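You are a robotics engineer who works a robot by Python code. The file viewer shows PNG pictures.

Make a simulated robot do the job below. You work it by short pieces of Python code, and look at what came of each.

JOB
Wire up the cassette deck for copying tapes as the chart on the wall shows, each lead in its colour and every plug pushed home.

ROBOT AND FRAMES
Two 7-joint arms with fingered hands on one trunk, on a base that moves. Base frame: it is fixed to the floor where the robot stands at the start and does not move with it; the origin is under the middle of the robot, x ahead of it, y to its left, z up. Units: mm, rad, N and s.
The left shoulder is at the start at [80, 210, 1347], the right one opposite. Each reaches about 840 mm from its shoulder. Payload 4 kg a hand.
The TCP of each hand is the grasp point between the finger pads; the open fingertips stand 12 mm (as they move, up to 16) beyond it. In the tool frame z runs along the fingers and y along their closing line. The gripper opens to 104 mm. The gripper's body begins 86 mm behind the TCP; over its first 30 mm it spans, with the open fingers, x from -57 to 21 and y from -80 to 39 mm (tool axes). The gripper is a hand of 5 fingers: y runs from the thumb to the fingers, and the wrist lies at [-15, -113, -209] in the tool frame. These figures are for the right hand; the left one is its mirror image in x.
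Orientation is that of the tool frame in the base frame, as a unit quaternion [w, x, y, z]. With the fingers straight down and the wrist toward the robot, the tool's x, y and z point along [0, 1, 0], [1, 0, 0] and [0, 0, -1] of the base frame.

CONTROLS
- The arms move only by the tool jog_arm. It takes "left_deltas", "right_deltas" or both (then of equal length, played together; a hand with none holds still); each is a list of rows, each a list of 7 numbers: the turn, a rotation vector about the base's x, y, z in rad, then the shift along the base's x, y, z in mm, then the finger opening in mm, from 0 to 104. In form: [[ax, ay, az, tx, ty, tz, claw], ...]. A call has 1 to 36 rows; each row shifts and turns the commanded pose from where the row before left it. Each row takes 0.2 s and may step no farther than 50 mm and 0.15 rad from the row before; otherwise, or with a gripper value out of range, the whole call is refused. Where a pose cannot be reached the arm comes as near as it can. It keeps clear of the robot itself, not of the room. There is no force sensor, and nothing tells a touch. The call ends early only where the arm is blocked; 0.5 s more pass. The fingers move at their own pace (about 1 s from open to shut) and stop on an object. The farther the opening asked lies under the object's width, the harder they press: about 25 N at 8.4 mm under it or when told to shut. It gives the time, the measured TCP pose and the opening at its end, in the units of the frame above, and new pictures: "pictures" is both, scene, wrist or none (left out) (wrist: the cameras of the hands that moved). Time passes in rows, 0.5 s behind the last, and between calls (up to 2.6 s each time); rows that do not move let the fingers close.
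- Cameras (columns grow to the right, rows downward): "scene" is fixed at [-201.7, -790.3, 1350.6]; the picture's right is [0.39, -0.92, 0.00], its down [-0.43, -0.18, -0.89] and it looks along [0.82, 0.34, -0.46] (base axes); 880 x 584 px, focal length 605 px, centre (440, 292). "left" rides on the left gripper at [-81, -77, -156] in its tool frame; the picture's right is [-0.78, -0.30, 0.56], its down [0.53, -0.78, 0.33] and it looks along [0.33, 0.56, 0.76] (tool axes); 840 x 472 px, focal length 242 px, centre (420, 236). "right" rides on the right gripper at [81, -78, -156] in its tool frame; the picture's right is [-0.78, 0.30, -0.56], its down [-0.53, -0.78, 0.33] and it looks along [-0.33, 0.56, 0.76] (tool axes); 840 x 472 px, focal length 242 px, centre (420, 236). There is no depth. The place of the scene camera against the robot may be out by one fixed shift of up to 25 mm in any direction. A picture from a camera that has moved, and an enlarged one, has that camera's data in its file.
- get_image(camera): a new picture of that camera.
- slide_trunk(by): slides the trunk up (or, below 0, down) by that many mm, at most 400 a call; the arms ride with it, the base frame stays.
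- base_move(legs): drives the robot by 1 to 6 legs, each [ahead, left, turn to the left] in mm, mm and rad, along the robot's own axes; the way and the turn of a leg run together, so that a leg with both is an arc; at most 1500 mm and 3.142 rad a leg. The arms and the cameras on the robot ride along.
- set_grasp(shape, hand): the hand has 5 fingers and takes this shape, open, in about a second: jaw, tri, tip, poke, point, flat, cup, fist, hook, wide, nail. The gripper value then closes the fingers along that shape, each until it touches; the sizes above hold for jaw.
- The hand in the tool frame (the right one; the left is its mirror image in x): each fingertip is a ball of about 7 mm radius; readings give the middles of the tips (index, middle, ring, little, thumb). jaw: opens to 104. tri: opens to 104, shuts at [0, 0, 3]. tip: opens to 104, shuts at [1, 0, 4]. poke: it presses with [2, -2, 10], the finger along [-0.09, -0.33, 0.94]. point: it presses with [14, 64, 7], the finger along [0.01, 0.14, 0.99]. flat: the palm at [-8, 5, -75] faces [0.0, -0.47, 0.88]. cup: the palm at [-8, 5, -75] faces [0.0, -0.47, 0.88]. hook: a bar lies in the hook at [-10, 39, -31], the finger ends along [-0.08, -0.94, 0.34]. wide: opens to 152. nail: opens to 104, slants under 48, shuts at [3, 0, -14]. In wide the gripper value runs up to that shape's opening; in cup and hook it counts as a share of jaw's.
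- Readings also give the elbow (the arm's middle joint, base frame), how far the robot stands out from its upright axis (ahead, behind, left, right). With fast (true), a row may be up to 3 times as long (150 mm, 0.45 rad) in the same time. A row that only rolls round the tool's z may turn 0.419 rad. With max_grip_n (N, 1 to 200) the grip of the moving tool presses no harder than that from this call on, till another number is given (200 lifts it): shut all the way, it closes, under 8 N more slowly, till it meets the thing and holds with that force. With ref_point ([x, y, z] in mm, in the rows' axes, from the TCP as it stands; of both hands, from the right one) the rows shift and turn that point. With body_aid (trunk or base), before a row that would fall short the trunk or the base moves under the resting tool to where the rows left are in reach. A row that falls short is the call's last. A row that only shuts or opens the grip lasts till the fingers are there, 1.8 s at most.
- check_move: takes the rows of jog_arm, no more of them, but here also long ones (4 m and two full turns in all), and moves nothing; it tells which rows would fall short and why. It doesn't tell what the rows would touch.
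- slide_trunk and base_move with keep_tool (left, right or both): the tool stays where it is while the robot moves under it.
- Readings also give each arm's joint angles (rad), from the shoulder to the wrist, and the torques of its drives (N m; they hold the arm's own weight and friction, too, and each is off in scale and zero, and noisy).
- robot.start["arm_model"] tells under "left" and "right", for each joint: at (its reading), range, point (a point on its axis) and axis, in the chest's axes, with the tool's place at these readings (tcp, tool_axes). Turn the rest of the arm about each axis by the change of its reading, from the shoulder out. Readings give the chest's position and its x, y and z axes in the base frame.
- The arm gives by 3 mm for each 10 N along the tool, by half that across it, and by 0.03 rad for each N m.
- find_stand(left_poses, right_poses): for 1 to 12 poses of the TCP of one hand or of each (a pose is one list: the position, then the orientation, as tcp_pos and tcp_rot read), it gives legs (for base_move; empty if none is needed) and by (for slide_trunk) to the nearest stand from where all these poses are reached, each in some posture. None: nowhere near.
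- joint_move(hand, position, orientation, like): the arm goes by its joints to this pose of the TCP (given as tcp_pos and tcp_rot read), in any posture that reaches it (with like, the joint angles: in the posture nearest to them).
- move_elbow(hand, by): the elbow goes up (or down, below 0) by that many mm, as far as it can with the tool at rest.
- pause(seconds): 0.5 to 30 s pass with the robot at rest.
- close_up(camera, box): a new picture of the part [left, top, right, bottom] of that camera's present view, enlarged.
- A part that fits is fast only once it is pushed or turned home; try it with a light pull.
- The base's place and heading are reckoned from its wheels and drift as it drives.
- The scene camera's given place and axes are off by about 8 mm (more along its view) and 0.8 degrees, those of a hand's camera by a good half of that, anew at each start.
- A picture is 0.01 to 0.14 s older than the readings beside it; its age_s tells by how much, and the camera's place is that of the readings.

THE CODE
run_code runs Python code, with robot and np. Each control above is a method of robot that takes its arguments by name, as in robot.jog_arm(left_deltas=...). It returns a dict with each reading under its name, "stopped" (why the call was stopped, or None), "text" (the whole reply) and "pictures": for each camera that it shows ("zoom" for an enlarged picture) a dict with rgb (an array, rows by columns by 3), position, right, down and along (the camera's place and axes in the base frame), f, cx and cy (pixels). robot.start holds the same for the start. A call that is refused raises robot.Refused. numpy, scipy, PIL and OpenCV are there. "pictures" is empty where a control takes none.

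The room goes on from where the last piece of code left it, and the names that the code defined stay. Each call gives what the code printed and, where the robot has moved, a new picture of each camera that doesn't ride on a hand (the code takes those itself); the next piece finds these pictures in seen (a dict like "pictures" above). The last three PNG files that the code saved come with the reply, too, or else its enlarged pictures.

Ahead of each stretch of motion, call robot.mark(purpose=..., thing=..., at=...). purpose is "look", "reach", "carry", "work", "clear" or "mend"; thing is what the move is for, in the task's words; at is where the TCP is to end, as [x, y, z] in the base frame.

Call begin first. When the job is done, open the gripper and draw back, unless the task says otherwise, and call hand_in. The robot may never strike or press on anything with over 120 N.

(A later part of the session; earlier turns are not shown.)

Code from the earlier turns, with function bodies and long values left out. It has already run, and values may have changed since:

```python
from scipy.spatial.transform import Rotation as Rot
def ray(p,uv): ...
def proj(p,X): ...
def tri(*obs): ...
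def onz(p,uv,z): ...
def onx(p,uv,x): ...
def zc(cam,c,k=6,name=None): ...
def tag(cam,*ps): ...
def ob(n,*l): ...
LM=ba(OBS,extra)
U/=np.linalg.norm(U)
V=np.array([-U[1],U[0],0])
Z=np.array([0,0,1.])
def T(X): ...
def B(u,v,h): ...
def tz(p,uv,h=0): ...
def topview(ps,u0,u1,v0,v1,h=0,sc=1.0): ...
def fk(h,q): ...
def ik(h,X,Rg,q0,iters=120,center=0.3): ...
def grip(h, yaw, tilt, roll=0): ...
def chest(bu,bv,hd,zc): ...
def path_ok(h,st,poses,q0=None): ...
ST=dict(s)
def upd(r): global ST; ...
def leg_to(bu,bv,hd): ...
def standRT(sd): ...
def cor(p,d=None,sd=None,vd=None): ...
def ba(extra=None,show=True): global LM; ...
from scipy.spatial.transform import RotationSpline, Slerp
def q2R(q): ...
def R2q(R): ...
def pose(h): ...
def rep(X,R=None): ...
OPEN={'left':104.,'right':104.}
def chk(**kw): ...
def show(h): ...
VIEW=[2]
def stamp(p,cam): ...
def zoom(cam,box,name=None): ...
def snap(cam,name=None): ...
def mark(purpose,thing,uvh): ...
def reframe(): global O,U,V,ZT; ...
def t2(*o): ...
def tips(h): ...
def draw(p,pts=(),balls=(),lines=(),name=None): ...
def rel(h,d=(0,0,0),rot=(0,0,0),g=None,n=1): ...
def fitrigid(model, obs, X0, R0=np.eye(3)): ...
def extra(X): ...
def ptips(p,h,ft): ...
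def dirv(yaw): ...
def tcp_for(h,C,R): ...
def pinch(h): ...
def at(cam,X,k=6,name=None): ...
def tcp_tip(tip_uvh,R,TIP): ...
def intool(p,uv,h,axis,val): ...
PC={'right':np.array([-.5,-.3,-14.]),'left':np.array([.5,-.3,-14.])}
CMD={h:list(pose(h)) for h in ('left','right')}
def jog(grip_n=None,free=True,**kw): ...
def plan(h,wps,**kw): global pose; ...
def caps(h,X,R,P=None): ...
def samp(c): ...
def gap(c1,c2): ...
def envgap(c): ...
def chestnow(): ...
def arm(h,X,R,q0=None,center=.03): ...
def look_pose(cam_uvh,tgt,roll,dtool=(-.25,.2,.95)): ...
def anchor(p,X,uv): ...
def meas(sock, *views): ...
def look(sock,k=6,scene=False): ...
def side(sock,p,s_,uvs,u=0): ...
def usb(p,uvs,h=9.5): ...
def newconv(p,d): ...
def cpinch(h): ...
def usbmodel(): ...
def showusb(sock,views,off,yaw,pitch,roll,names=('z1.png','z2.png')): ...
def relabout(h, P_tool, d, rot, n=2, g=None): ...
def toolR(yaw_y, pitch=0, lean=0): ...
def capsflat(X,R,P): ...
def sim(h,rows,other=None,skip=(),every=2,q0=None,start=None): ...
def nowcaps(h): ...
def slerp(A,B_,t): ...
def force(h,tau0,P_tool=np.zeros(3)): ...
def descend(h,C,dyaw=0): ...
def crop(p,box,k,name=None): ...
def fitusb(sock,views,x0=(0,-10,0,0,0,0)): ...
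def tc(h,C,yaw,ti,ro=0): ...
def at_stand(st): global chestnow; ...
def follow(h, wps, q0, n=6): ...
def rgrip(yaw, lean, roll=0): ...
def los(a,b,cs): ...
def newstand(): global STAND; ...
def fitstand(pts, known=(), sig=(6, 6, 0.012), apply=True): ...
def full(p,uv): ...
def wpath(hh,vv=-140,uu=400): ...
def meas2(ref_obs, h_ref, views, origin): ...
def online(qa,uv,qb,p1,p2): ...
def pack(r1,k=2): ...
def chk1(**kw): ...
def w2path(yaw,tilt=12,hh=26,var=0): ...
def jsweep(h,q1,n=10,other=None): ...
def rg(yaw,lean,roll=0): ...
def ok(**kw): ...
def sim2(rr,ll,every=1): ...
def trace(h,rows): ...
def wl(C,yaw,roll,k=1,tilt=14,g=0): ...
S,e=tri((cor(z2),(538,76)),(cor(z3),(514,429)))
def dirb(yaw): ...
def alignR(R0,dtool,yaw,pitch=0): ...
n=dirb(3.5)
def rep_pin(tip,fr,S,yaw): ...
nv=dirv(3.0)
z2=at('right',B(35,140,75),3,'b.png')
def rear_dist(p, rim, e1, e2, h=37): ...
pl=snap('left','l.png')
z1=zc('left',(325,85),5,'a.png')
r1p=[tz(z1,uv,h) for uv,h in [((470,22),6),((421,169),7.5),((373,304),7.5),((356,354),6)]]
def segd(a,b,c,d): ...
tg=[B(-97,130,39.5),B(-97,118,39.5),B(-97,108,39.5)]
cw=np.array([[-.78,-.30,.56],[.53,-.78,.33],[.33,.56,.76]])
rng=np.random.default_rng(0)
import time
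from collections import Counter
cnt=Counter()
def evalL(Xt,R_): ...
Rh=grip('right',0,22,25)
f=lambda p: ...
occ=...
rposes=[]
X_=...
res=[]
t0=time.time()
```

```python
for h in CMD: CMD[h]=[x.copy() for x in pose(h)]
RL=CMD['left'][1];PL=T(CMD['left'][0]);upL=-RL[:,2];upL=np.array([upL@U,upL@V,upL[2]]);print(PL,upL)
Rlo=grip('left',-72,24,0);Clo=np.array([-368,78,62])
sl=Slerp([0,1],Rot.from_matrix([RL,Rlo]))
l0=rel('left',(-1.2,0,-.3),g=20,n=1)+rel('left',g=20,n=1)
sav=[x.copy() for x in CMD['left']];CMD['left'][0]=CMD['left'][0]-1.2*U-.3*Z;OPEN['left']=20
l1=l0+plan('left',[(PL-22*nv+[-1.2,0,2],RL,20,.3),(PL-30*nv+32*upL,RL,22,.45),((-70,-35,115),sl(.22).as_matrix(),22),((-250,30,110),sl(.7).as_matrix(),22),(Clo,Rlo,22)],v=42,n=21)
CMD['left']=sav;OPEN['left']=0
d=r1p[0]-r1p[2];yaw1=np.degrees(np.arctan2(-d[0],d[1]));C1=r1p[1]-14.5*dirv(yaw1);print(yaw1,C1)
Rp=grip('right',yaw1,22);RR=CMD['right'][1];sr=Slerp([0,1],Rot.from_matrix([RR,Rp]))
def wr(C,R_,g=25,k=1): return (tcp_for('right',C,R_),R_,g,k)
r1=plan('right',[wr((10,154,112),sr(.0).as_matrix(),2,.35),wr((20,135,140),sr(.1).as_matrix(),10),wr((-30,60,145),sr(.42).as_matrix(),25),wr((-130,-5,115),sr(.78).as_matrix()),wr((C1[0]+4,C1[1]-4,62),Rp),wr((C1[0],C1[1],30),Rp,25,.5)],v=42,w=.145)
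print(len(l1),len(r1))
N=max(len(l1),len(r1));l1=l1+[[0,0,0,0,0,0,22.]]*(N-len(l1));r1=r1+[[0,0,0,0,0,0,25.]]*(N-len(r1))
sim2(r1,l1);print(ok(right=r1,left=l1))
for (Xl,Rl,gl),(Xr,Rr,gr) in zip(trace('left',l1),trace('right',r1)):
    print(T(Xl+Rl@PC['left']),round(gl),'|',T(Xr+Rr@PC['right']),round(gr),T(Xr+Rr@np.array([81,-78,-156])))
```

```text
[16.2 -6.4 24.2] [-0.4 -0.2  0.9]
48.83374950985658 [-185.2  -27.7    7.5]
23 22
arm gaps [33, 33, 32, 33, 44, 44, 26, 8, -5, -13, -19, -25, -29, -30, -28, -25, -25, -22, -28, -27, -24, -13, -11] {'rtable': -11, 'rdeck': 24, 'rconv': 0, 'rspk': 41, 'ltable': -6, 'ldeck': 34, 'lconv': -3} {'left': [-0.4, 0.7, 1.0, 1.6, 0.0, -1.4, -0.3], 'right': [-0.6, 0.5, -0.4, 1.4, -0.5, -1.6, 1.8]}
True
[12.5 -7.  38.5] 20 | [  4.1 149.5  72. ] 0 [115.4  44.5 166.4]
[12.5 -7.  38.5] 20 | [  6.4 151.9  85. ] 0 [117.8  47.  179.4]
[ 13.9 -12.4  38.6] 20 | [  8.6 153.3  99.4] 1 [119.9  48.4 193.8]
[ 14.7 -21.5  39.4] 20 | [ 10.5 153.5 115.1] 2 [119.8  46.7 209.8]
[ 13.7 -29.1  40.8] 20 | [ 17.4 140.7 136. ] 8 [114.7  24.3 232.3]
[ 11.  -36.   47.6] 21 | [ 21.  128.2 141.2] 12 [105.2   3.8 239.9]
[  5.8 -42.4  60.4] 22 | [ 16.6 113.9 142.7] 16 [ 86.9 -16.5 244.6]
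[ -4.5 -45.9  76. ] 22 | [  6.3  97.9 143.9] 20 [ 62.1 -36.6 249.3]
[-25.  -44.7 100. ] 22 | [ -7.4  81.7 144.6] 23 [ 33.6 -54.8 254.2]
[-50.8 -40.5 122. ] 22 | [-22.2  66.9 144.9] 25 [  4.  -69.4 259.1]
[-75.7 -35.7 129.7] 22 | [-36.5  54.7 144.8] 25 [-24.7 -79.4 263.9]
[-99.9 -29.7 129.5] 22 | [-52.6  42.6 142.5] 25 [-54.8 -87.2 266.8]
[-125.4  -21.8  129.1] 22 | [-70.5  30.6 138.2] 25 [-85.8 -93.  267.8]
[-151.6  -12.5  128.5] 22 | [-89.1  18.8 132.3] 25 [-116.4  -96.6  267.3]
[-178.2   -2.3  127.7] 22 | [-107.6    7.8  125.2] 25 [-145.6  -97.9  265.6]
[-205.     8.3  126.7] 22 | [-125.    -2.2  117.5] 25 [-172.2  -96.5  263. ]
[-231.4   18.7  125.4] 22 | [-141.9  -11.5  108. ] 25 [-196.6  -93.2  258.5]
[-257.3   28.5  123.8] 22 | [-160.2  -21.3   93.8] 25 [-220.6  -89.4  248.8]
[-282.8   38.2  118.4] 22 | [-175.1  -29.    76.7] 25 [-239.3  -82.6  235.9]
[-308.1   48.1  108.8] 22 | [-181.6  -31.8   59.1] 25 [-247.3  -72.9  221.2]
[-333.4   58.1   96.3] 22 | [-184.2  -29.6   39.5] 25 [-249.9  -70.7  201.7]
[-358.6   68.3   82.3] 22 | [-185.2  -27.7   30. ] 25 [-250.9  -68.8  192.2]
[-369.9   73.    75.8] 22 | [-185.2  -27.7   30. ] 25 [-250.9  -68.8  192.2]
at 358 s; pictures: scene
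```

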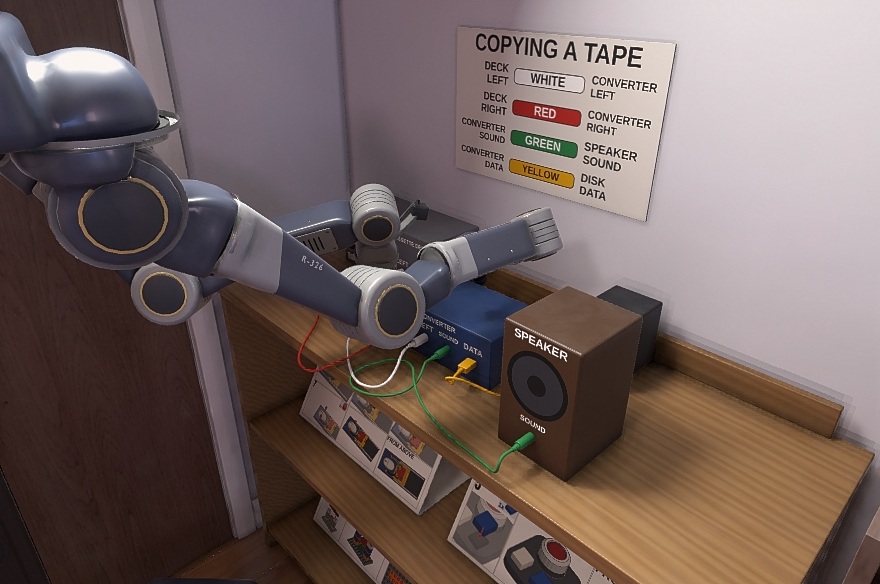

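```python
sav=[x.copy() for x in CMD['left']];CMD['left'][0]=CMD['left'][0]-1.2*U-.3*Z;OPEN['left']=20
la=l0+plan('left',[(PL-22*nv+[-1.2,0,2],RL,20,.3),(PL-30*nv+32*upL,RL,22,.45),((-25,-42,85),sl(.06).as_matrix(),22)],v=42)
CMD['left']=sav;OPEN['left']=0
ra=plan('right',[wr((10,154,112),RR,2,.35),wr((22,148,135),sr(.02).as_matrix(),10)],v=42,n=len(la))
sim2(ra,la)
if ok(right=ra,left=la):
    mark('clear','red lead plug',(-25,-42,85));r=jog(right=ra,left=la);VIEW[0]+=1
pl=snap('left','l.png');z1=at('left',S-15*n,5,'a.png');pr=snap('right','r.png')
```

```text
arm gaps [33, 32, 30, 31, 37, 47, 73, 83] {'rdeck': 19, 'rconv': -8, 'ltable': -6, 'lconv': -1} {'left': [-1.3, 0.9, 0.9, 1.4, -1.0, -1.8, 1.9], 'right': [0.2, 1.1, -0.3, 0.7, 1.2, -1.5, -1.5]}
right tcp [ 15.9 148.7 122.8] w 9.8 q [0.26, 1.04, -0.31, 0.72, 1.27, -1.53, -1.52] elbow [ 183.5 -175.2  210.9]
left tcp [-25.7 -41.3  82.1] w 21.8 q [-1.03, 0.74, 0.4, 1.42, -0.64, -2.02, 2.09] elbow [-139.5 -330.   147.9]
  err [ 2.2 -1.4 -0.5] [ 0.4 -0.2  0.5] tau [-0.55, 15.82, 2.04, 4.51, 1.1, 0.16, 0.06] t 362.7
  err [-0.7  0.7 -2.9] [-0.2  0.3  0.1] tau [0.27, 11.44, -1.68, 3.56, -0.45, 0.02, 0.12] t 362.7
at 363 s; pictures: scene, l.png, a.png, r.png
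```

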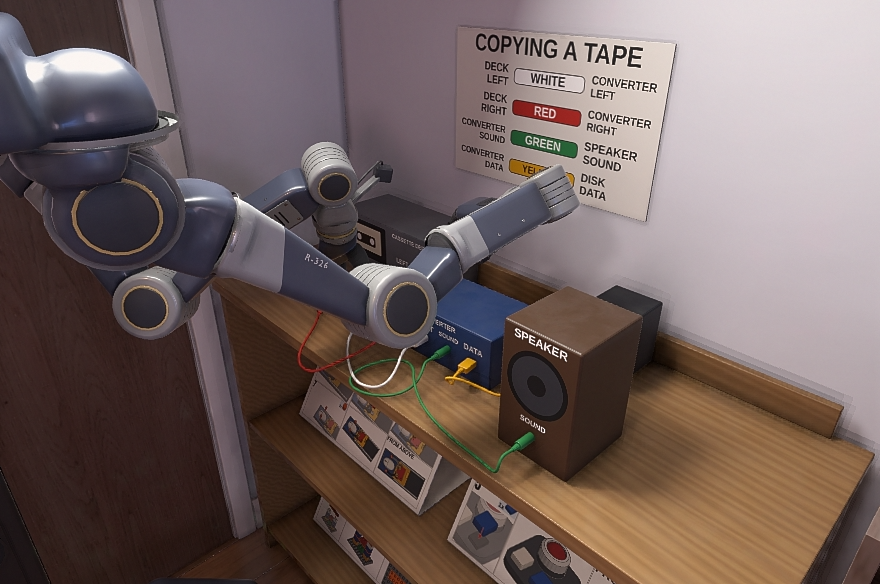

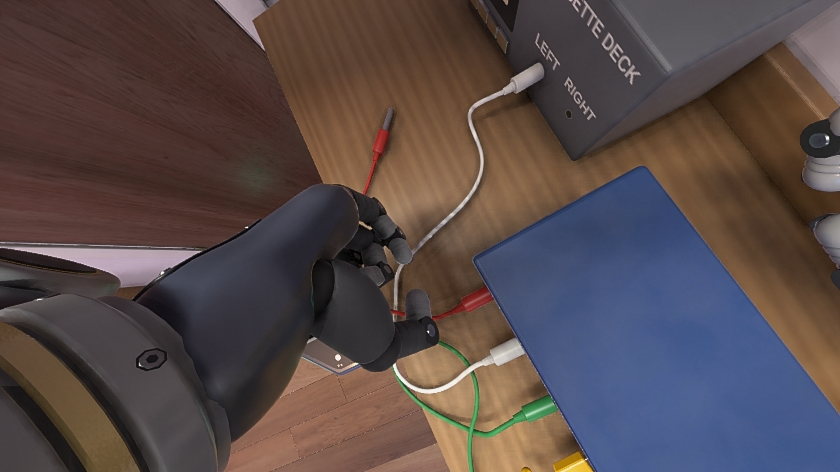

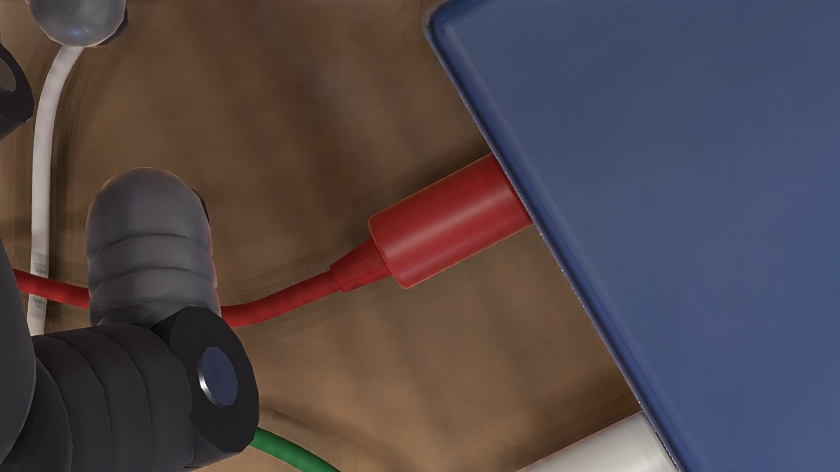

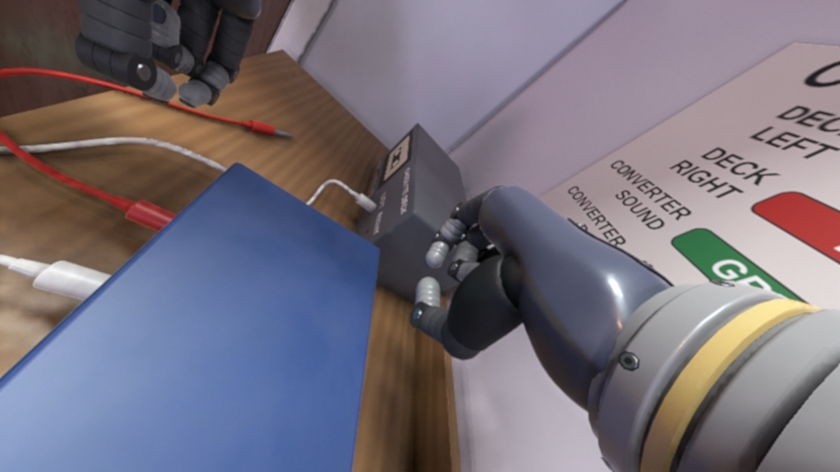

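```python
z1=zc('left',(384,135),6,'a.png');z2=zc('right',(268,130),6,'b.png');z3=zc('left',(548,95),6,'c.png')
```

```text
at 363 s; pictures: a.png, b.png, c.png
```

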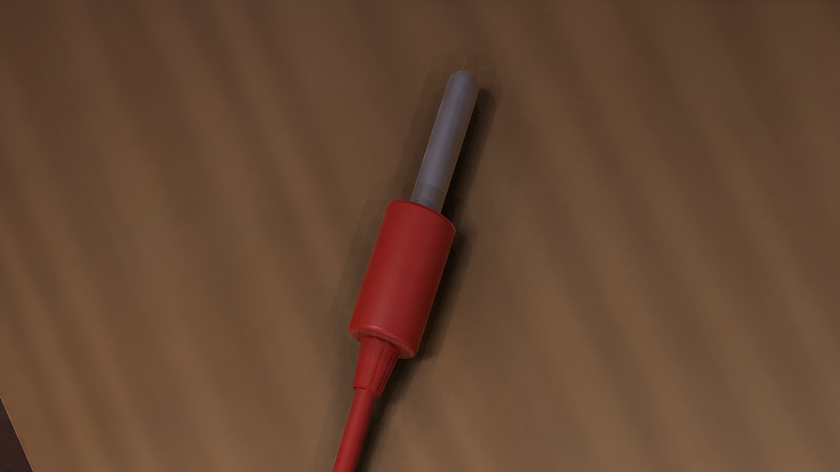

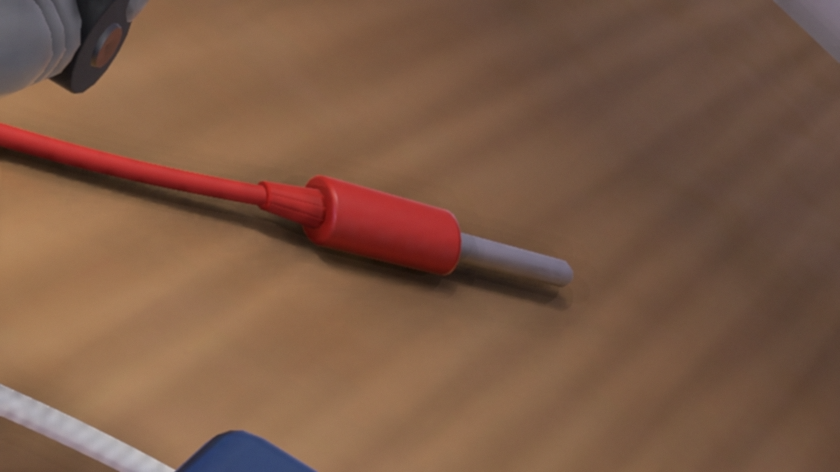

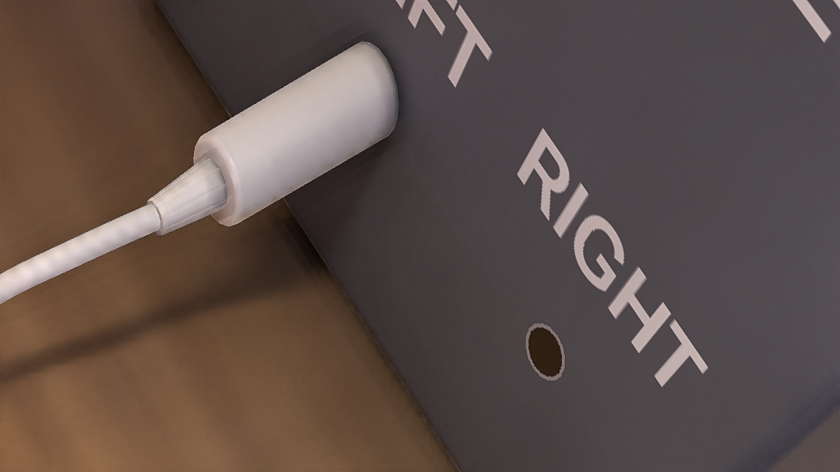

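```python
a=t2((z1,(465,74)),(z2,(571,273)));b=t2((z1,(382,342)),(z2,(320,209)));print(a,b)
d=a[0]-b[0];yaw1=np.degrees(np.arctan2(-d[0],d[1]));C1=b[0]+10.5*dirv(yaw1);print(yaw1,C1,np.linalg.norm(d))
zR=z3
Rp=grip('right',yaw1,22);RR=CMD['right'][1];sr=Slerp([0,1],Rot.from_matrix([RR,Rp]))
Rlo=grip('left',-70,26,-2);Clo=np.array([-378,84,62]);sl=Slerp([0,1],Rot.from_matrix([CMD['left'][1],Rlo]))
l1=plan('left',[((-120,-20,105),sl(.3).as_matrix(),22),((-270,36,100),sl(.72).as_matrix(),22),(Clo,Rlo,22)],v=42)
r1=plan('right',[wr((28,115,145),sr(.2).as_matrix(),20),wr((-20,55,145),sr(.46).as_matrix(),25),wr((-125,-5,112),sr(.8).as_matrix()),wr((C1[0]+4,C1[1]-4,62),Rp),wr((C1[0],C1[1],28),Rp,25,.5)],v=42,w=.145)
print(len(l1),len(r1))
N=max(len(l1),len(r1));l1=l1+[[0,0,0,0,0,0,22.]]*(N-len(l1));r1=r1+[[0,0,0,0,0,0,25.]]*(N-len(r1))
sim2(r1,l1);print(ok(right=r1,left=l1));print(evalL(Clo,Rlo))
```

```text
(array([-221.2,    2.1,    3.8]), [0.7, 0.7]) (array([-180.5,  -36.6,    3.6]), [0.7, 0.7])
46.46707665895171 [-188.1  -29.4    3.6] 56.14634496733766
11 18
arm gaps [113, 132, 146, 158, 166, 173, 179, 185, 182, 171, 150, 126, 105, 71, 41, 21, 7, 2] {'rtable': -13, 'rconv': 17, 'rspk': 37, 'ltable': 32, 'ldeck': 36, 'ldoor': 44} {'left': [-0.3, 0.6, 0.9, 1.6, 0.1, -1.4, -0.2], 'right': [-0.6, 0.5, -0.5, 1.4, -0.5, -1.6, 1.8]}
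True
{'cam': array([-345.,    7.,  235.]), 'uv': array([792., 229.]), 'vis': 4, 'g': [52, 60, 92, 142, 144], 'eg': 32, 'q': array([ 0.1,  0.5,  0.3,  1.6,  0.3, -1.3,  0.1]), 'dist': 339, 'rot': 72}
at 363 s; pictures: scene
```

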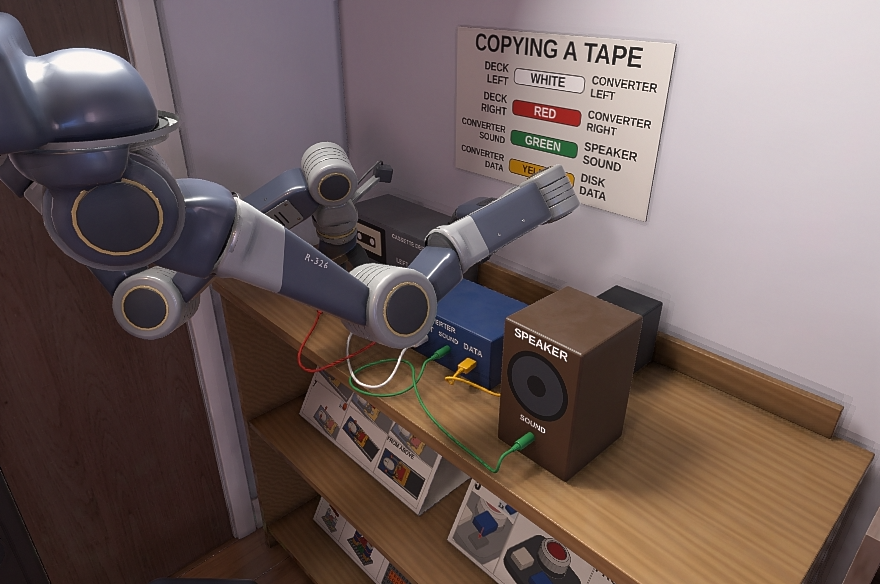

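```python
if ok(right=r1+rel('right',(0,0,-28),g=25),left=l1+rel('left',g=22)):
    mark('reach','red lead plug (deck end)',tcp_for('right',(C1[0],C1[1],28),Rp));r=jog(right=r1,left=l1);VIEW[0]+=1
print(pinch('right'),ST['right_fingertips'])
pl=snap('left','l.png');z1=at('right',B(C1[0],C1[1],12),4);draw(z1,balls=tips('right')[[0,4]],pts=[B(*pinch('right'))],name='a.png');z3=at('scene',B(C1[0],C1[1],20),5,'c.png')
```

```text
right tcp [-188.5  -23.    16.3] w 24.5 q [-0.61, 0.49, -0.43, 1.39, -0.51, -1.62, 1.83] elbow [  49.3 -309.2  109. ]
left tcp [-378.1   83.1   60.9] w 21.8 q [-0.08, 0.49, 0.6, 1.56, 0.24, -1.34, -0.04] elbow [-284.9 -295.3  107. ]
  err [ 1.2 -0.3  1.1] [-0.1  0.1  0. ] tau [-0.27, 10.66, 0.81, 4.55, -0.95, 0.23, 0.01] t 367.5
  err [-0.1 -0.9 -1.1] [ 0.2 -0.1  0. ] tau [0.18, 8.91, -1.12, 5.59, 0.6, 0.7, 0.08] t 367.5
[-186.9  -29.6   29.1] [[2.7, 19.8, -14.1], [-8.5, -4.1, -47.1], [-24.4, -7.1, -54.9], [-36.3, -8.2, -61.7], [2.0, -19.9, -14.8]]
at 368 s; pictures: scene, l.png, a.png, c.png
```

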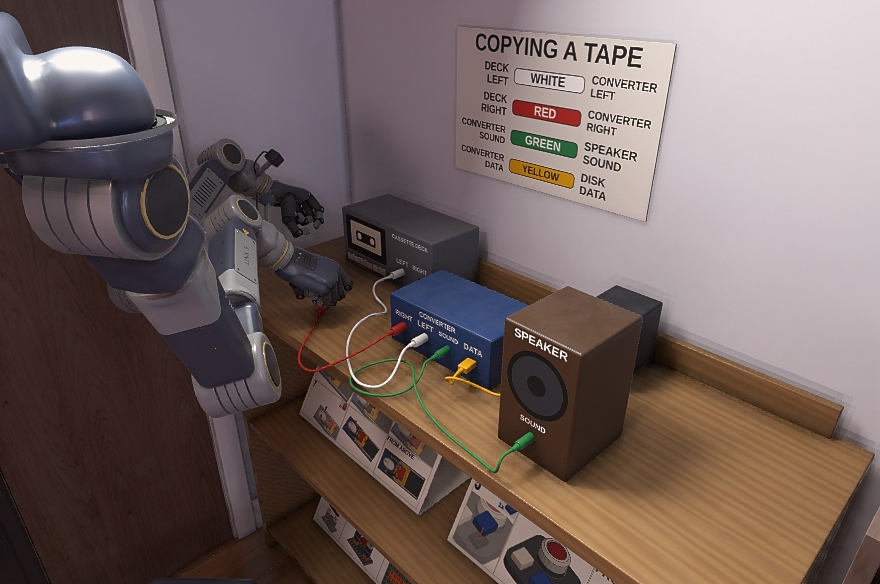

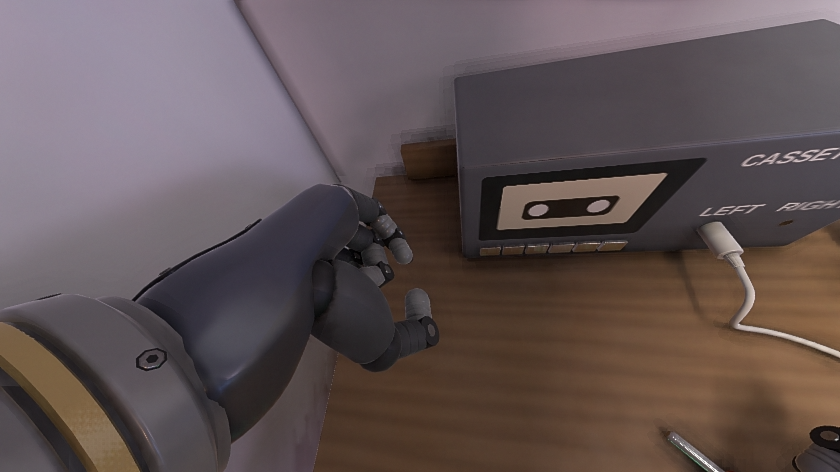

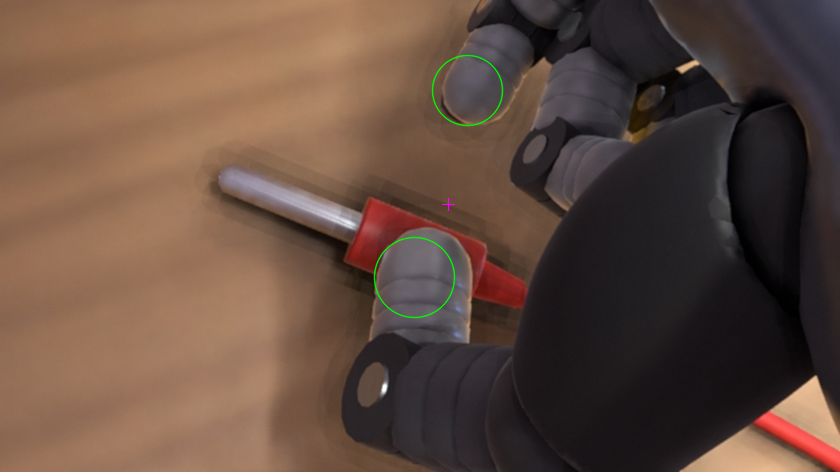

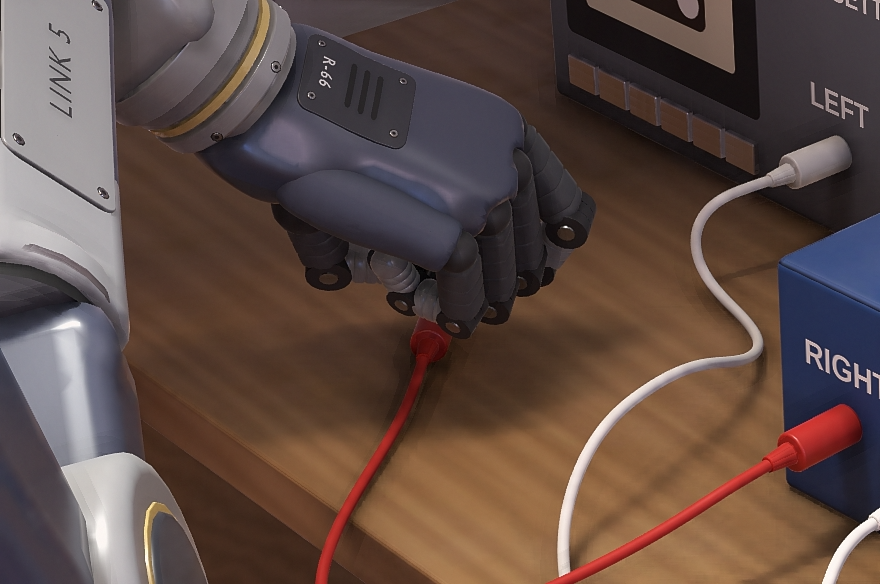

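```python
a=intool(z1,(475,92),'right',2,-14.1);b=intool(z1,(425,268),'right',2,-14.8);print(a,b,(a+b)/2)
for h in (7.5,4.5,2): print(h,[tz(z1,uv,h).round(1).tolist() for uv in [(219,177),(357,229),(480,273),(523,294)]])
zl=zc('left',(700,450),6);print(t2((z1,(219,177)),(pl,(669,434.5))))
cl=caps('left',*pose('left'),[chestnow()[0]+chestnow()[1]@p for p in fk('left',np.array(ST['left_joint angles']))[2]])
X_=B(*tcp_for('right',(-188,-30,4),Rp));q,e,m,P=arm('right',X_,Rp,q0=np.array(ST['right_joint angles']),center=0);print('arm gap at pick',gap(cl,caps('right',X_,Rp,P)))
```

```text
[  1.2  20.5 -14.1] [  0.7 -17.3 -14.8] [  1.    1.6 -14.5]
7.5 [[-219.7, -2.2, 7.5], [-198.0, -22.3, 7.5], [-178.2, -39.9, 7.5], [-171.8, -47.1, 7.5]]
4.5 [[-219.1, -1.2, 4.5], [-197.0, -21.6, 4.5], [-177.0, -39.5, 4.5], [-170.5, -46.8, 4.5]]
2 [[-218.6, -0.3, 2.0], [-196.2, -20.9, 2.0], [-175.9, -39.1, 2.0], [-169.3, -46.5, 2.0]]
(array([-220.5,   -3.6,   11.1]), [0.2, 0.2])
arm gap at pick 35.37753172348607
at 368 s; pictures: 1091_zoom.png
```

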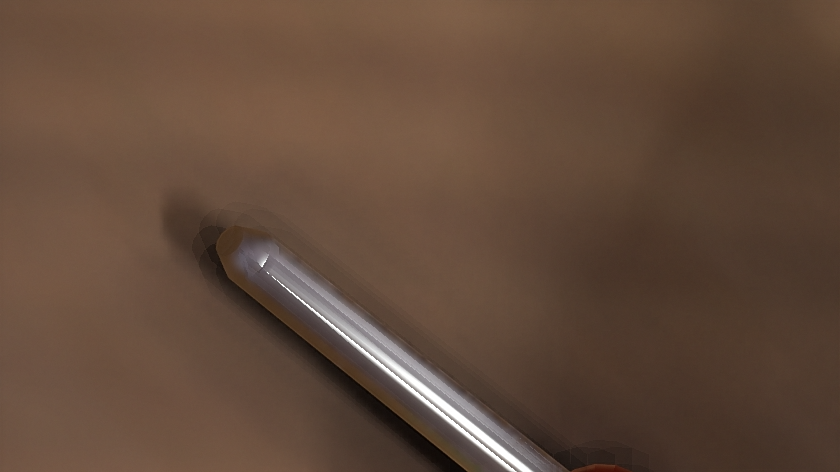

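```python
PC['right']=np.array([1.,.9,-14.3]);tauR=np.array(ST['right_joint torques'])
print(cpinch('right'),pinch('right'))
rr=descend('right',(-186.6,-31.4,4.0),dyaw=1.0)
if ok(right=rr):
    mark('reach','red lead plug (deck end)',tcp_for('right',(-186.6,-31.4,4),Rp));r=jog(right=rr,free=False);VIEW[0]+=1
print(pinch('right'),force('right',tauR),ST['right_fingertips'])
z1=at('right',B(-190,-28,8),4,'a.png');z3=at('scene',B(-186,-31,20),6,'c.png');z2=zc('left',(760,440),4,'b.png')
```

```text
[-185.5  -25.1   29.1] [-184.6  -25.3   29.9]
right tcp [-189.3  -27.9   -9.1] w 24.5 q [-0.61, 0.45, -0.44, 1.35, -0.52, -1.56, 1.86] elbow [  58.  -322.2  104.7]
  err [1.1 1.2 0.5] [-0.1 -0.1 -0. ] tau [-0.41, 10.14, 0.71, 4.62, -0.98, 0.23, 0.02] t 368.6
[-185.5  -30.2    4.5] [ 0.1 -0.4 -0.1] [[2.7, 19.8, -14.1], [-8.5, -4.1, -47.1], [-24.4, -7.1, -54.9], [-36.3, -8.2, -61.7], [2.0, -19.9, -14.8]]
at 369 s; pictures: scene, a.png, c.png, b.png
```

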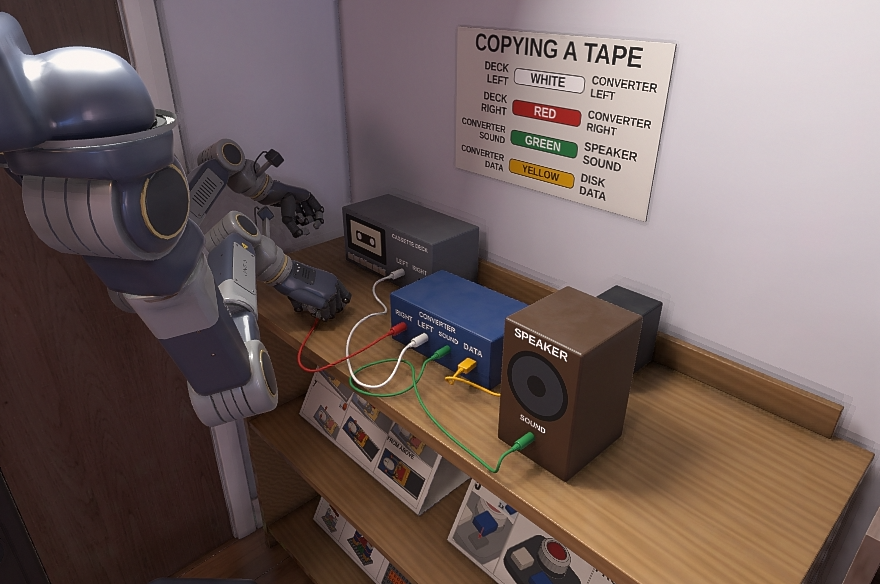

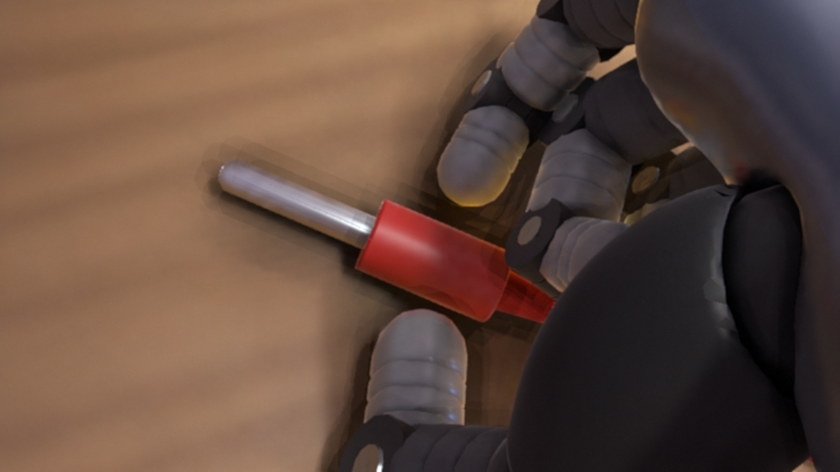

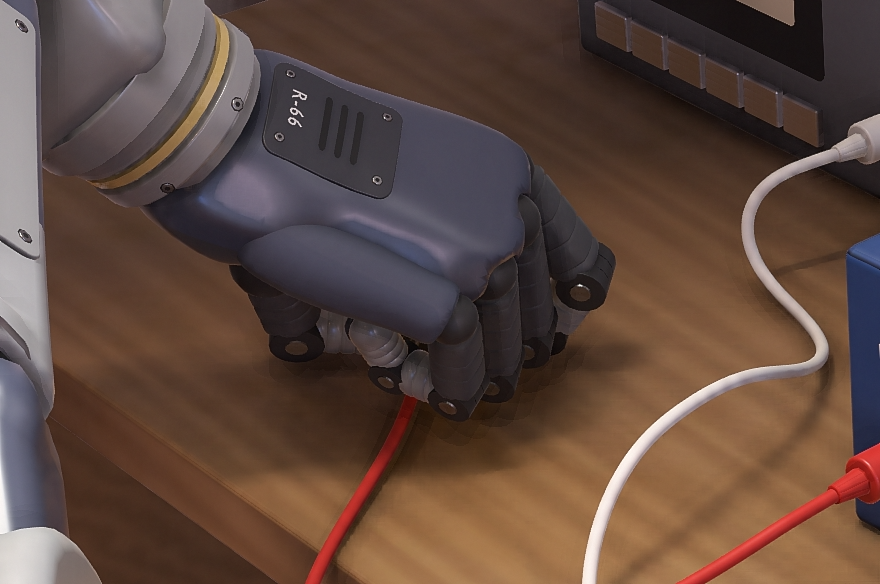

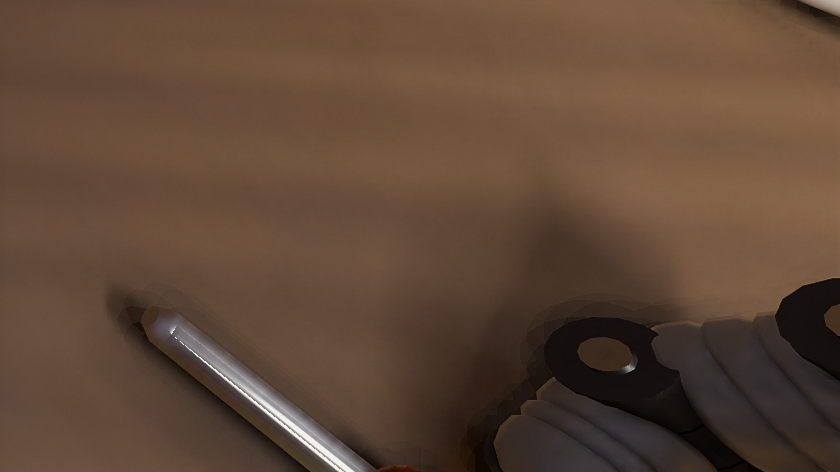

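```python
rr=rel('right',(0,0,-3.2),n=1)+rel('right',n=1)
if ok(right=rr):
    r=jog(right=rr,free=False);F=force('right',tauR);print(pinch('right'),F)
    if F[2]>-1.2:
        r=jog(right=rel('right',(0,0,-2),n=1),free=False);F=force('right',tauR);print(pinch('right'),F)
    if abs(F[2])<12:
        r=jog(right=rel('right',g=0,n=1),grip_n=7,free=False);VIEW[0]+=1
print(pinch('right'),force('right',tauR),ST['right_gripper_width'],ST['right_fingertips'])
z1=at('right',B(-190,-28,8),4,'a.png');z3=at('scene',B(-186,-31,20),6,'c.png')
```

```text
right tcp [-189.1  -28.2  -10.8] w 24.9 q [-0.61, 0.45, -0.44, 1.35, -0.52, -1.56, 1.86] elbow [  54.5 -322.   103.6]
  err [1.4 0.9 2. ] [-0.  0. -0.] tau [-0.35, 9.3, 0.83, 3.08, -0.5, 0.02, -0.05] t 369.3
[-185.2  -30.5    2.8] [-0.2  0.5 -3.8]
right tcp [-188.9  -28.1  -11. ] w 14.6 q [-0.61, 0.45, -0.44, 1.35, -0.52, -1.56, 1.86] elbow [  54.5 -322.   103.6]
  err [1.5 1.  1.8] [-0.  0. -0.] tau [-0.39, 9.04, 0.64, 3.41, -0.58, 0.04, -0.03] t 370.0
[-185.1  -30.4    2.6] [-0.1 -0.1 -3.1] 14.6 [[4.4, 12.2, -13.7], [-8.5, -4.1, -47.1], [-24.4, -7.1, -54.9], [-36.3, -8.2, -61.7], [2.7, -15.2, -14.3]]
at 370 s; pictures: scene, a.png, c.png
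```

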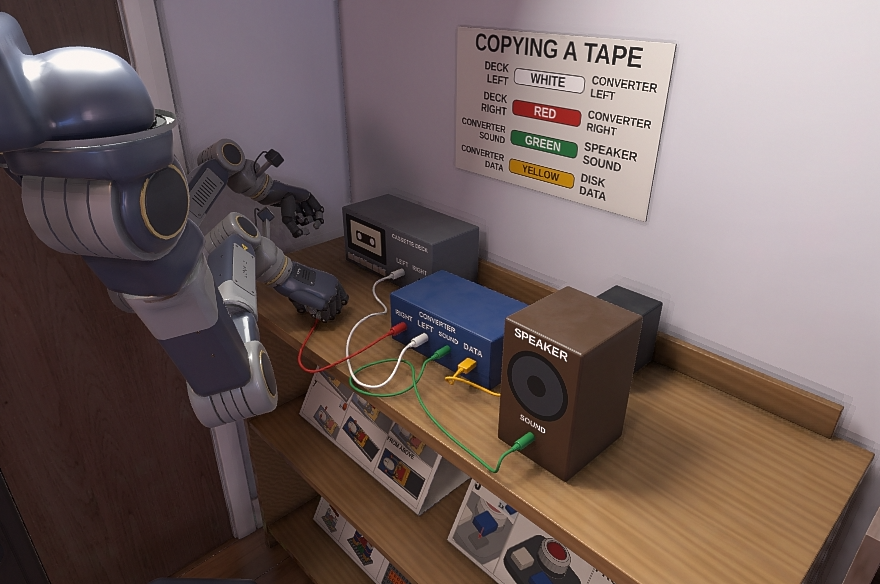

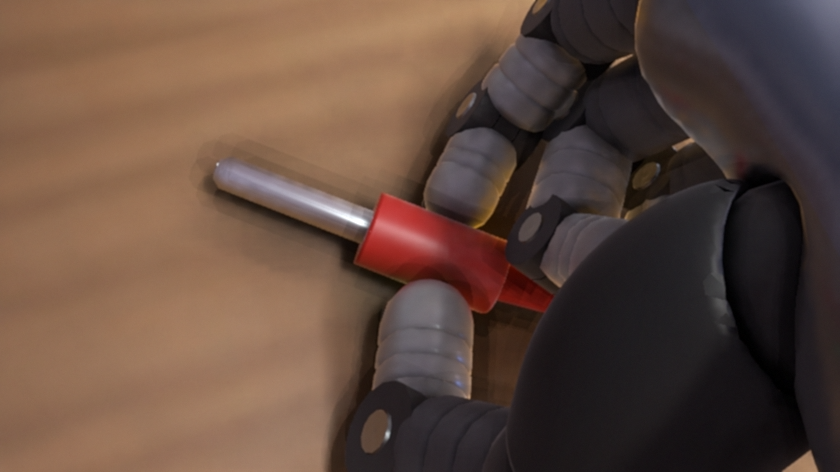

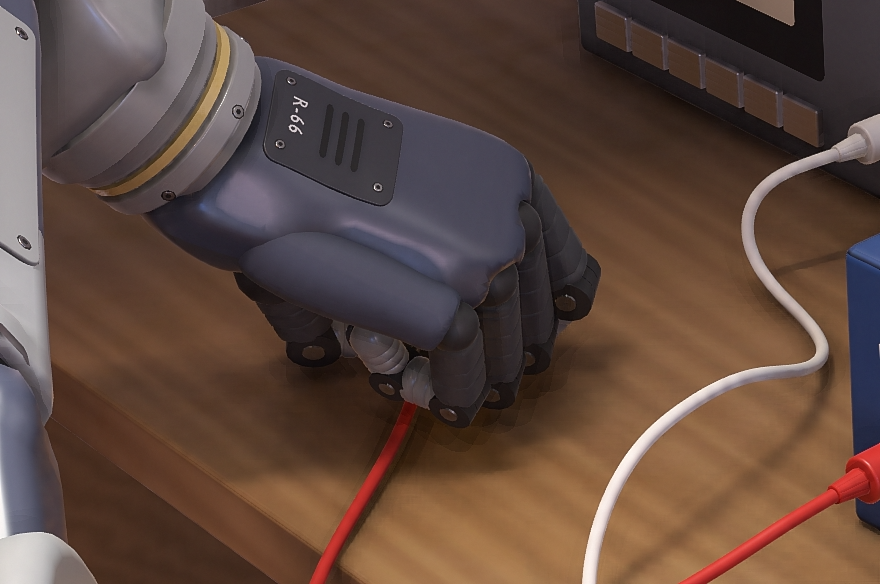

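```python
rr=rel('right',(0,0,8),n=1)+rel('right',(0,1,8),n=1)+rel('right',(5,14,28),n=2)
if ok(right=rr):
    mark('carry','red lead plug (deck end)',T(CMD['right'][0])+[5,15,44]);r=jog(right=rr,grip_n=11);VIEW[0]+=1
Cn=pinch('right');print(Cn,ST['right_gripper_width'],ST['right_fingertips'])
z1=at('right',B(*(Cn+10*dirv(47))),4,'a.png');z3=at('scene',B(*Cn),6,'c.png');pl=snap('left','l.png')
```

```text
right tcp [-184.5  -13.1   32.5] w 8.4 q [-0.57, 0.52, -0.45, 1.41, -0.48, -1.64, 1.77] elbow [  52.1 -302.4  109.7]
  err [0.9 1.  1.3] [-0.1 -0.1 -0. ] tau [-0.28, 11.42, 0.64, 4.4, -0.89, 0.24, 0.05] t 371.5
[-180.7  -15.3   46.1] 8.4 [[4.6, 11.3, -13.1], [-9.0, -4.3, -56.7], [-25.3, -6.1, -63.8], [-36.1, -7.4, -68.4], [3.1, -14.1, -15.3]]
at 372 s; pictures: scene, a.png, c.png, l.png
```

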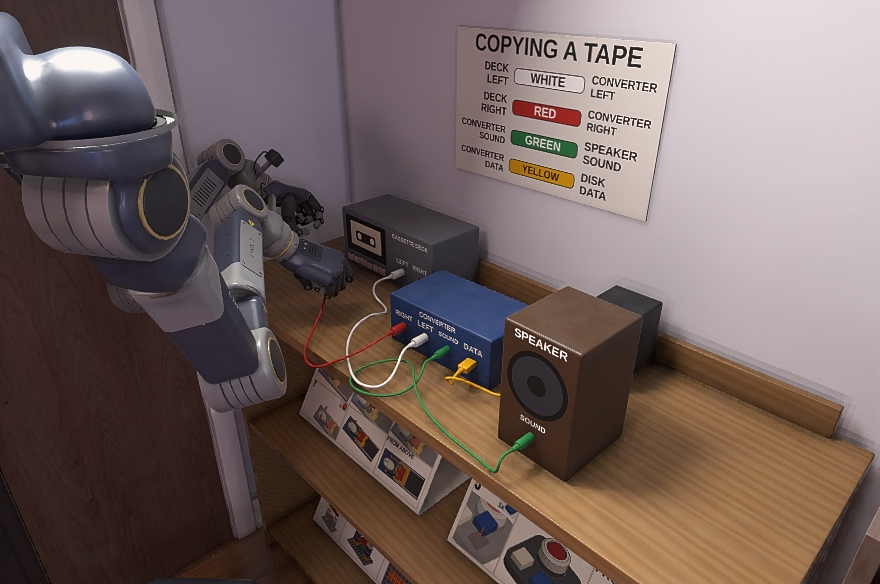

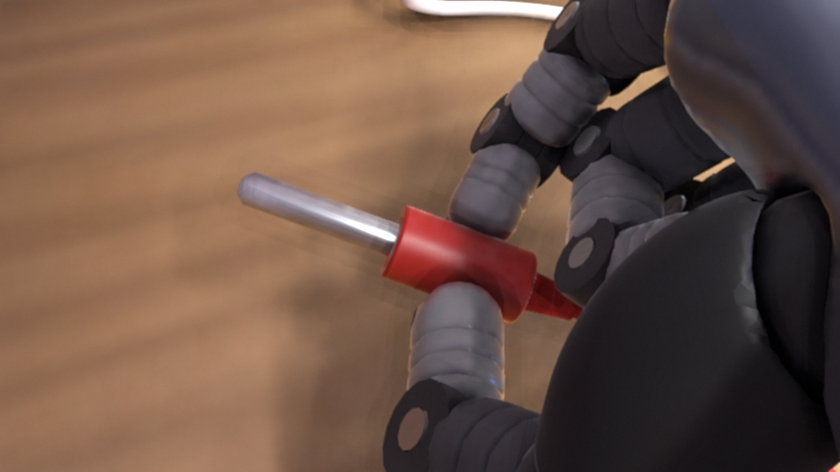

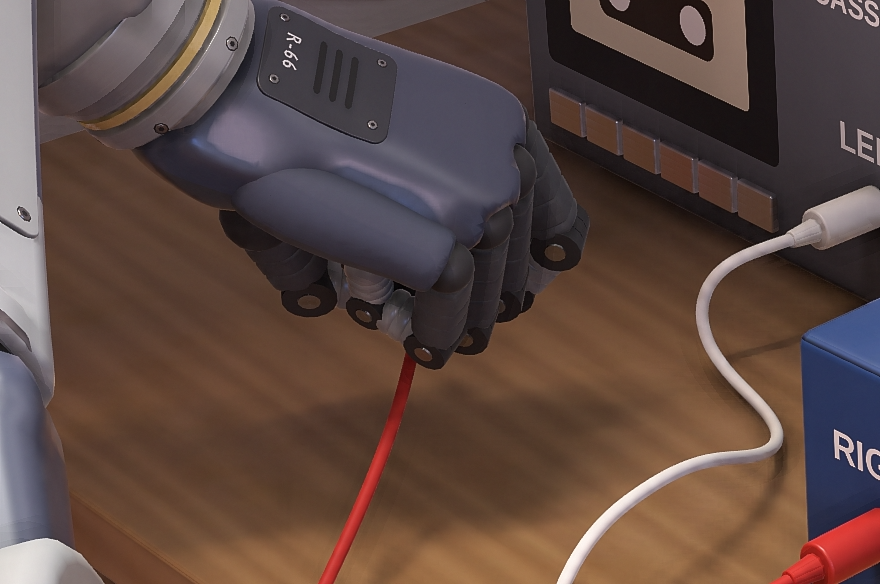

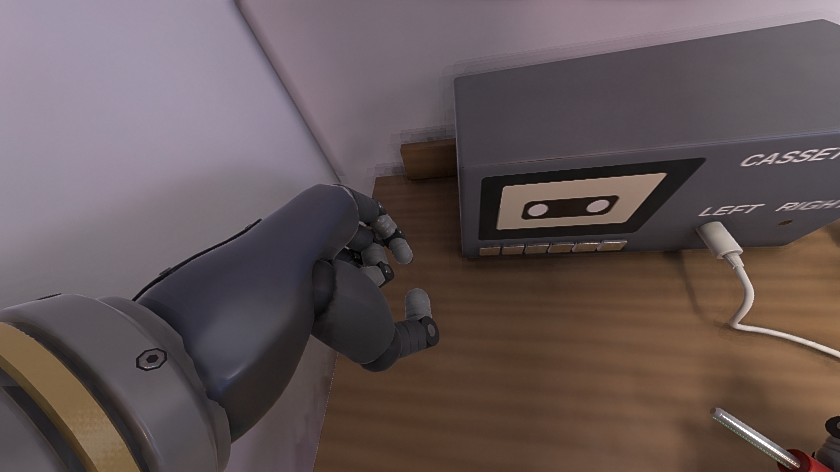

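```python
z2=zc('left',(765,435),6,'b.png');z4=zc('left',(765,230),6,'c.png');pr=snap('right','r.png')
```

```text
at 372 s; pictures: b.png, c.png, r.png
```

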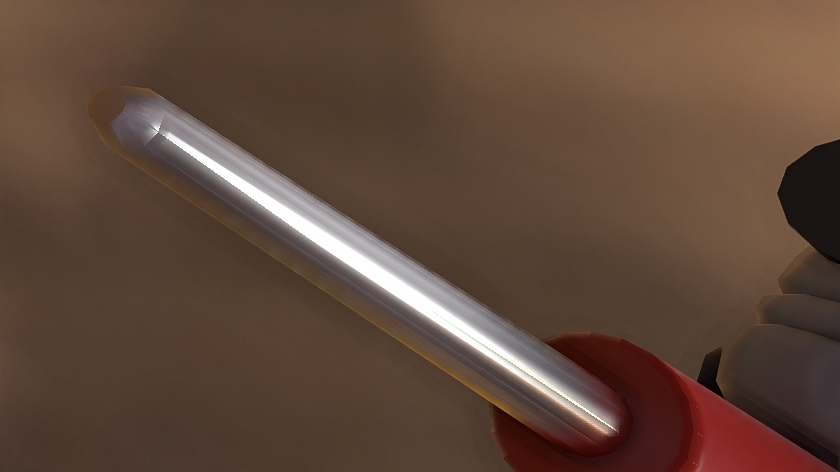

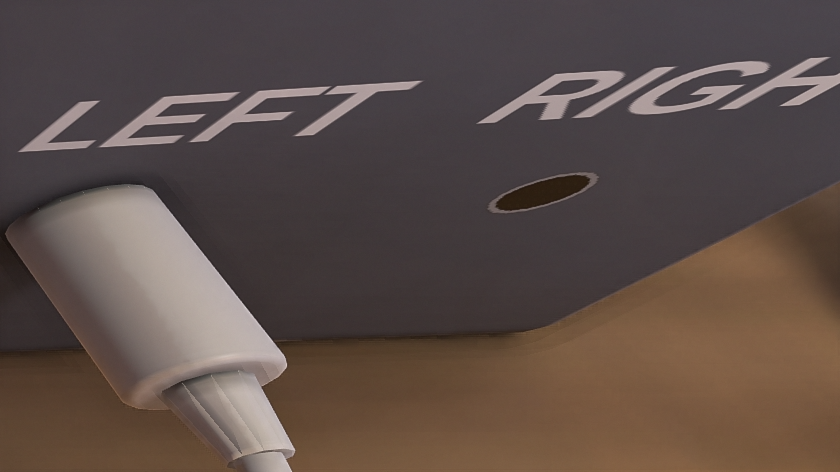

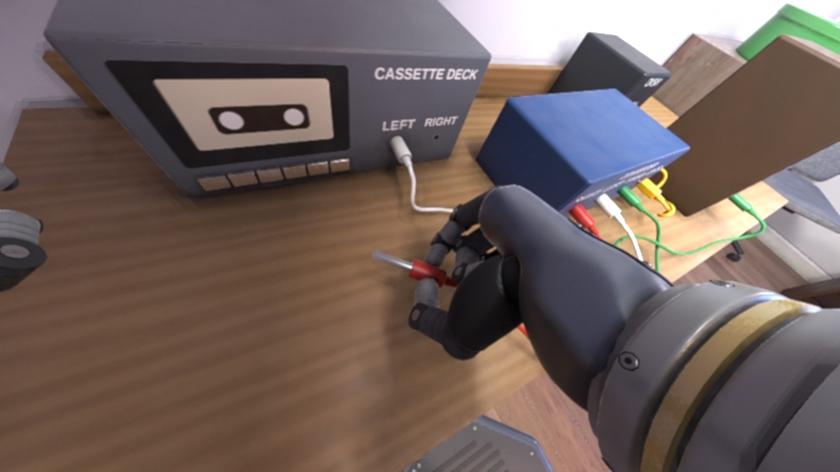

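```python
X,R=pose('right')
tip,e1=tri((cor(z1),(239,187)),(cor(z2),(108,106)));fr,e2=tri((cor(z1),(393,241)),(cor(z2),(588,420)));print(T(tip),e1,T(fr),e2,R.T@(tip-X),R.T@(fr-X));rep_pin(tip,fr,tip,0)
z5=zc('right',(425,140),6,'a.png')
Sd,e=tri((cor(z4),(543,192)),(cor(zR),(546,352)));print('dR left views',T(Sd),e,tz(pr,(437,137),37))
print('deck base edge',tz(pr,(190,196),0),tz(pr,(449,158),0),'top',tz(pr,(44,34),120),tz(pr,(491,55),120))
print(tz(pl,(465,258),0),tz(pl,(787,246),0))
```

```text
[-217.3    9.4   50.3] [0.5, 0.5] [-195.    -9.3   49.6] [0.6, 0.6] [43.1 -5.6 -1.9] [ 15.8  -4.3 -12.1]
tip: right 0.0 along 0.0 up 0.0 len 29.1 yaw 50.0 pitch 1.3
dR left views [-96.7 134.8  41. ] [2.8, 2.8] [-94.2 135.3  37. ]
deck base edge [-339.   138.7    0. ] [-63.1 135.7   0. ] top [-340.8  140.3  120. ] [-59.7 140.  120. ]
[-339.1  133.8    0. ] [-60.2 134.    0. ]
at 372 s; pictures: a.png
```

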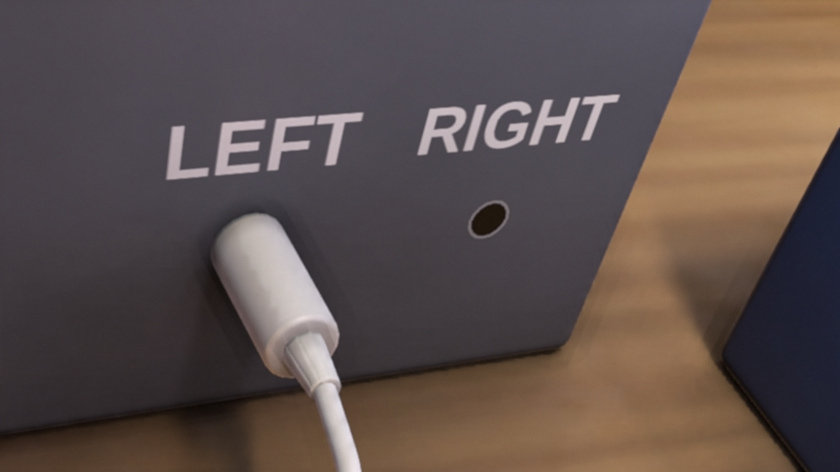

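```python
TIP=R.T@(tip-X);FR=R.T@(fr-X)
Sd,e=tri((cor(z4),(543,192)),(cor(zR),(546,352)),(cor(z5),(489,219)));print(T(Sd),e)
Sd=B(-96,132,38.5);nd=dirb(0)
Ri=alignR(grip('right',-2.5,21,25),TIP-FR,-.2);sr=Slerp([0,1],Rot.from_matrix([CMD['right'][1],Ri]))
Pf=tcp_tip(T(Sd-17*nd+1*Z),Ri,TIP)
rr=plan('right',[wr((-145,22,64),sr(.45).as_matrix(),0),wr((-103,55,58),sr(.92).as_matrix(),0),(Pf,Ri,0,.5)],v=36,w=.125)
sim2(rr,[[0,0,0,0,0,0,22.]]*len(rr))
for X_,R_,g in trace('right',rr): print(T(X_+R_@PC['right']),T(X_+R_@TIP),T(X_+R_@np.array([8,55,-35])))
print(ok(right=rr+rel('right',(0,48,0),n=2)))
```

```text
[-96.5 134.5  39.9] [2.0, 3.7, 1.8]
arm gaps [62, 66, 79, 98, 114, 119, 125, 132, 136, 138] {'rtable': -10, 'rdeck': 41, 'rconv': 0, 'ltable': 32, 'ldeck': 42, 'ldoor': 44} {'left': [-0.1, 0.5, 0.6, 1.6, 0.2, -1.3, -0.0], 'right': [-0.5, 0.7, -0.0, 1.1, -0.3, -1.7, 2.3]}
[-176.    -9.8   49.8] [-210.9   17.    54.6] [-135.7   27.2   69.9]
[-166.1    1.3   57.1] [-197.6   31.9   62.8] [-121.    34.2   74.1]
[-155.8   11.9   62.2] [-183.6   45.8   68.5] [-106.7   40.1   76. ]
[-145.2   21.8   64. ] [-168.8   58.7   70.7] [-92.7  44.9  74.6]
[-133.6   31.1   63.5] [-152.7   70.5   70.2] [-78.4  48.6  70.9]
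[-121.2   40.    62.1] [-135.6   81.4   68.7] [-64.2  51.6  66.3]
[-109.9   48.6   60.1] [-119.4   91.5   66.1] [-51.8  54.   61.2]
[-101.2   57.2   56.7] [-106.5  100.9   62. ] [-42.8  57.3  55.2]
[-95.3  66.7  42.7] [-98.8 110.6  47.7] [-37.1  64.4  40.2]
[-93.3  71.   34.7] [-96.  115.   39.5] [-35.2  67.7  31.7]
True
at 372 s; pictures: scene
```

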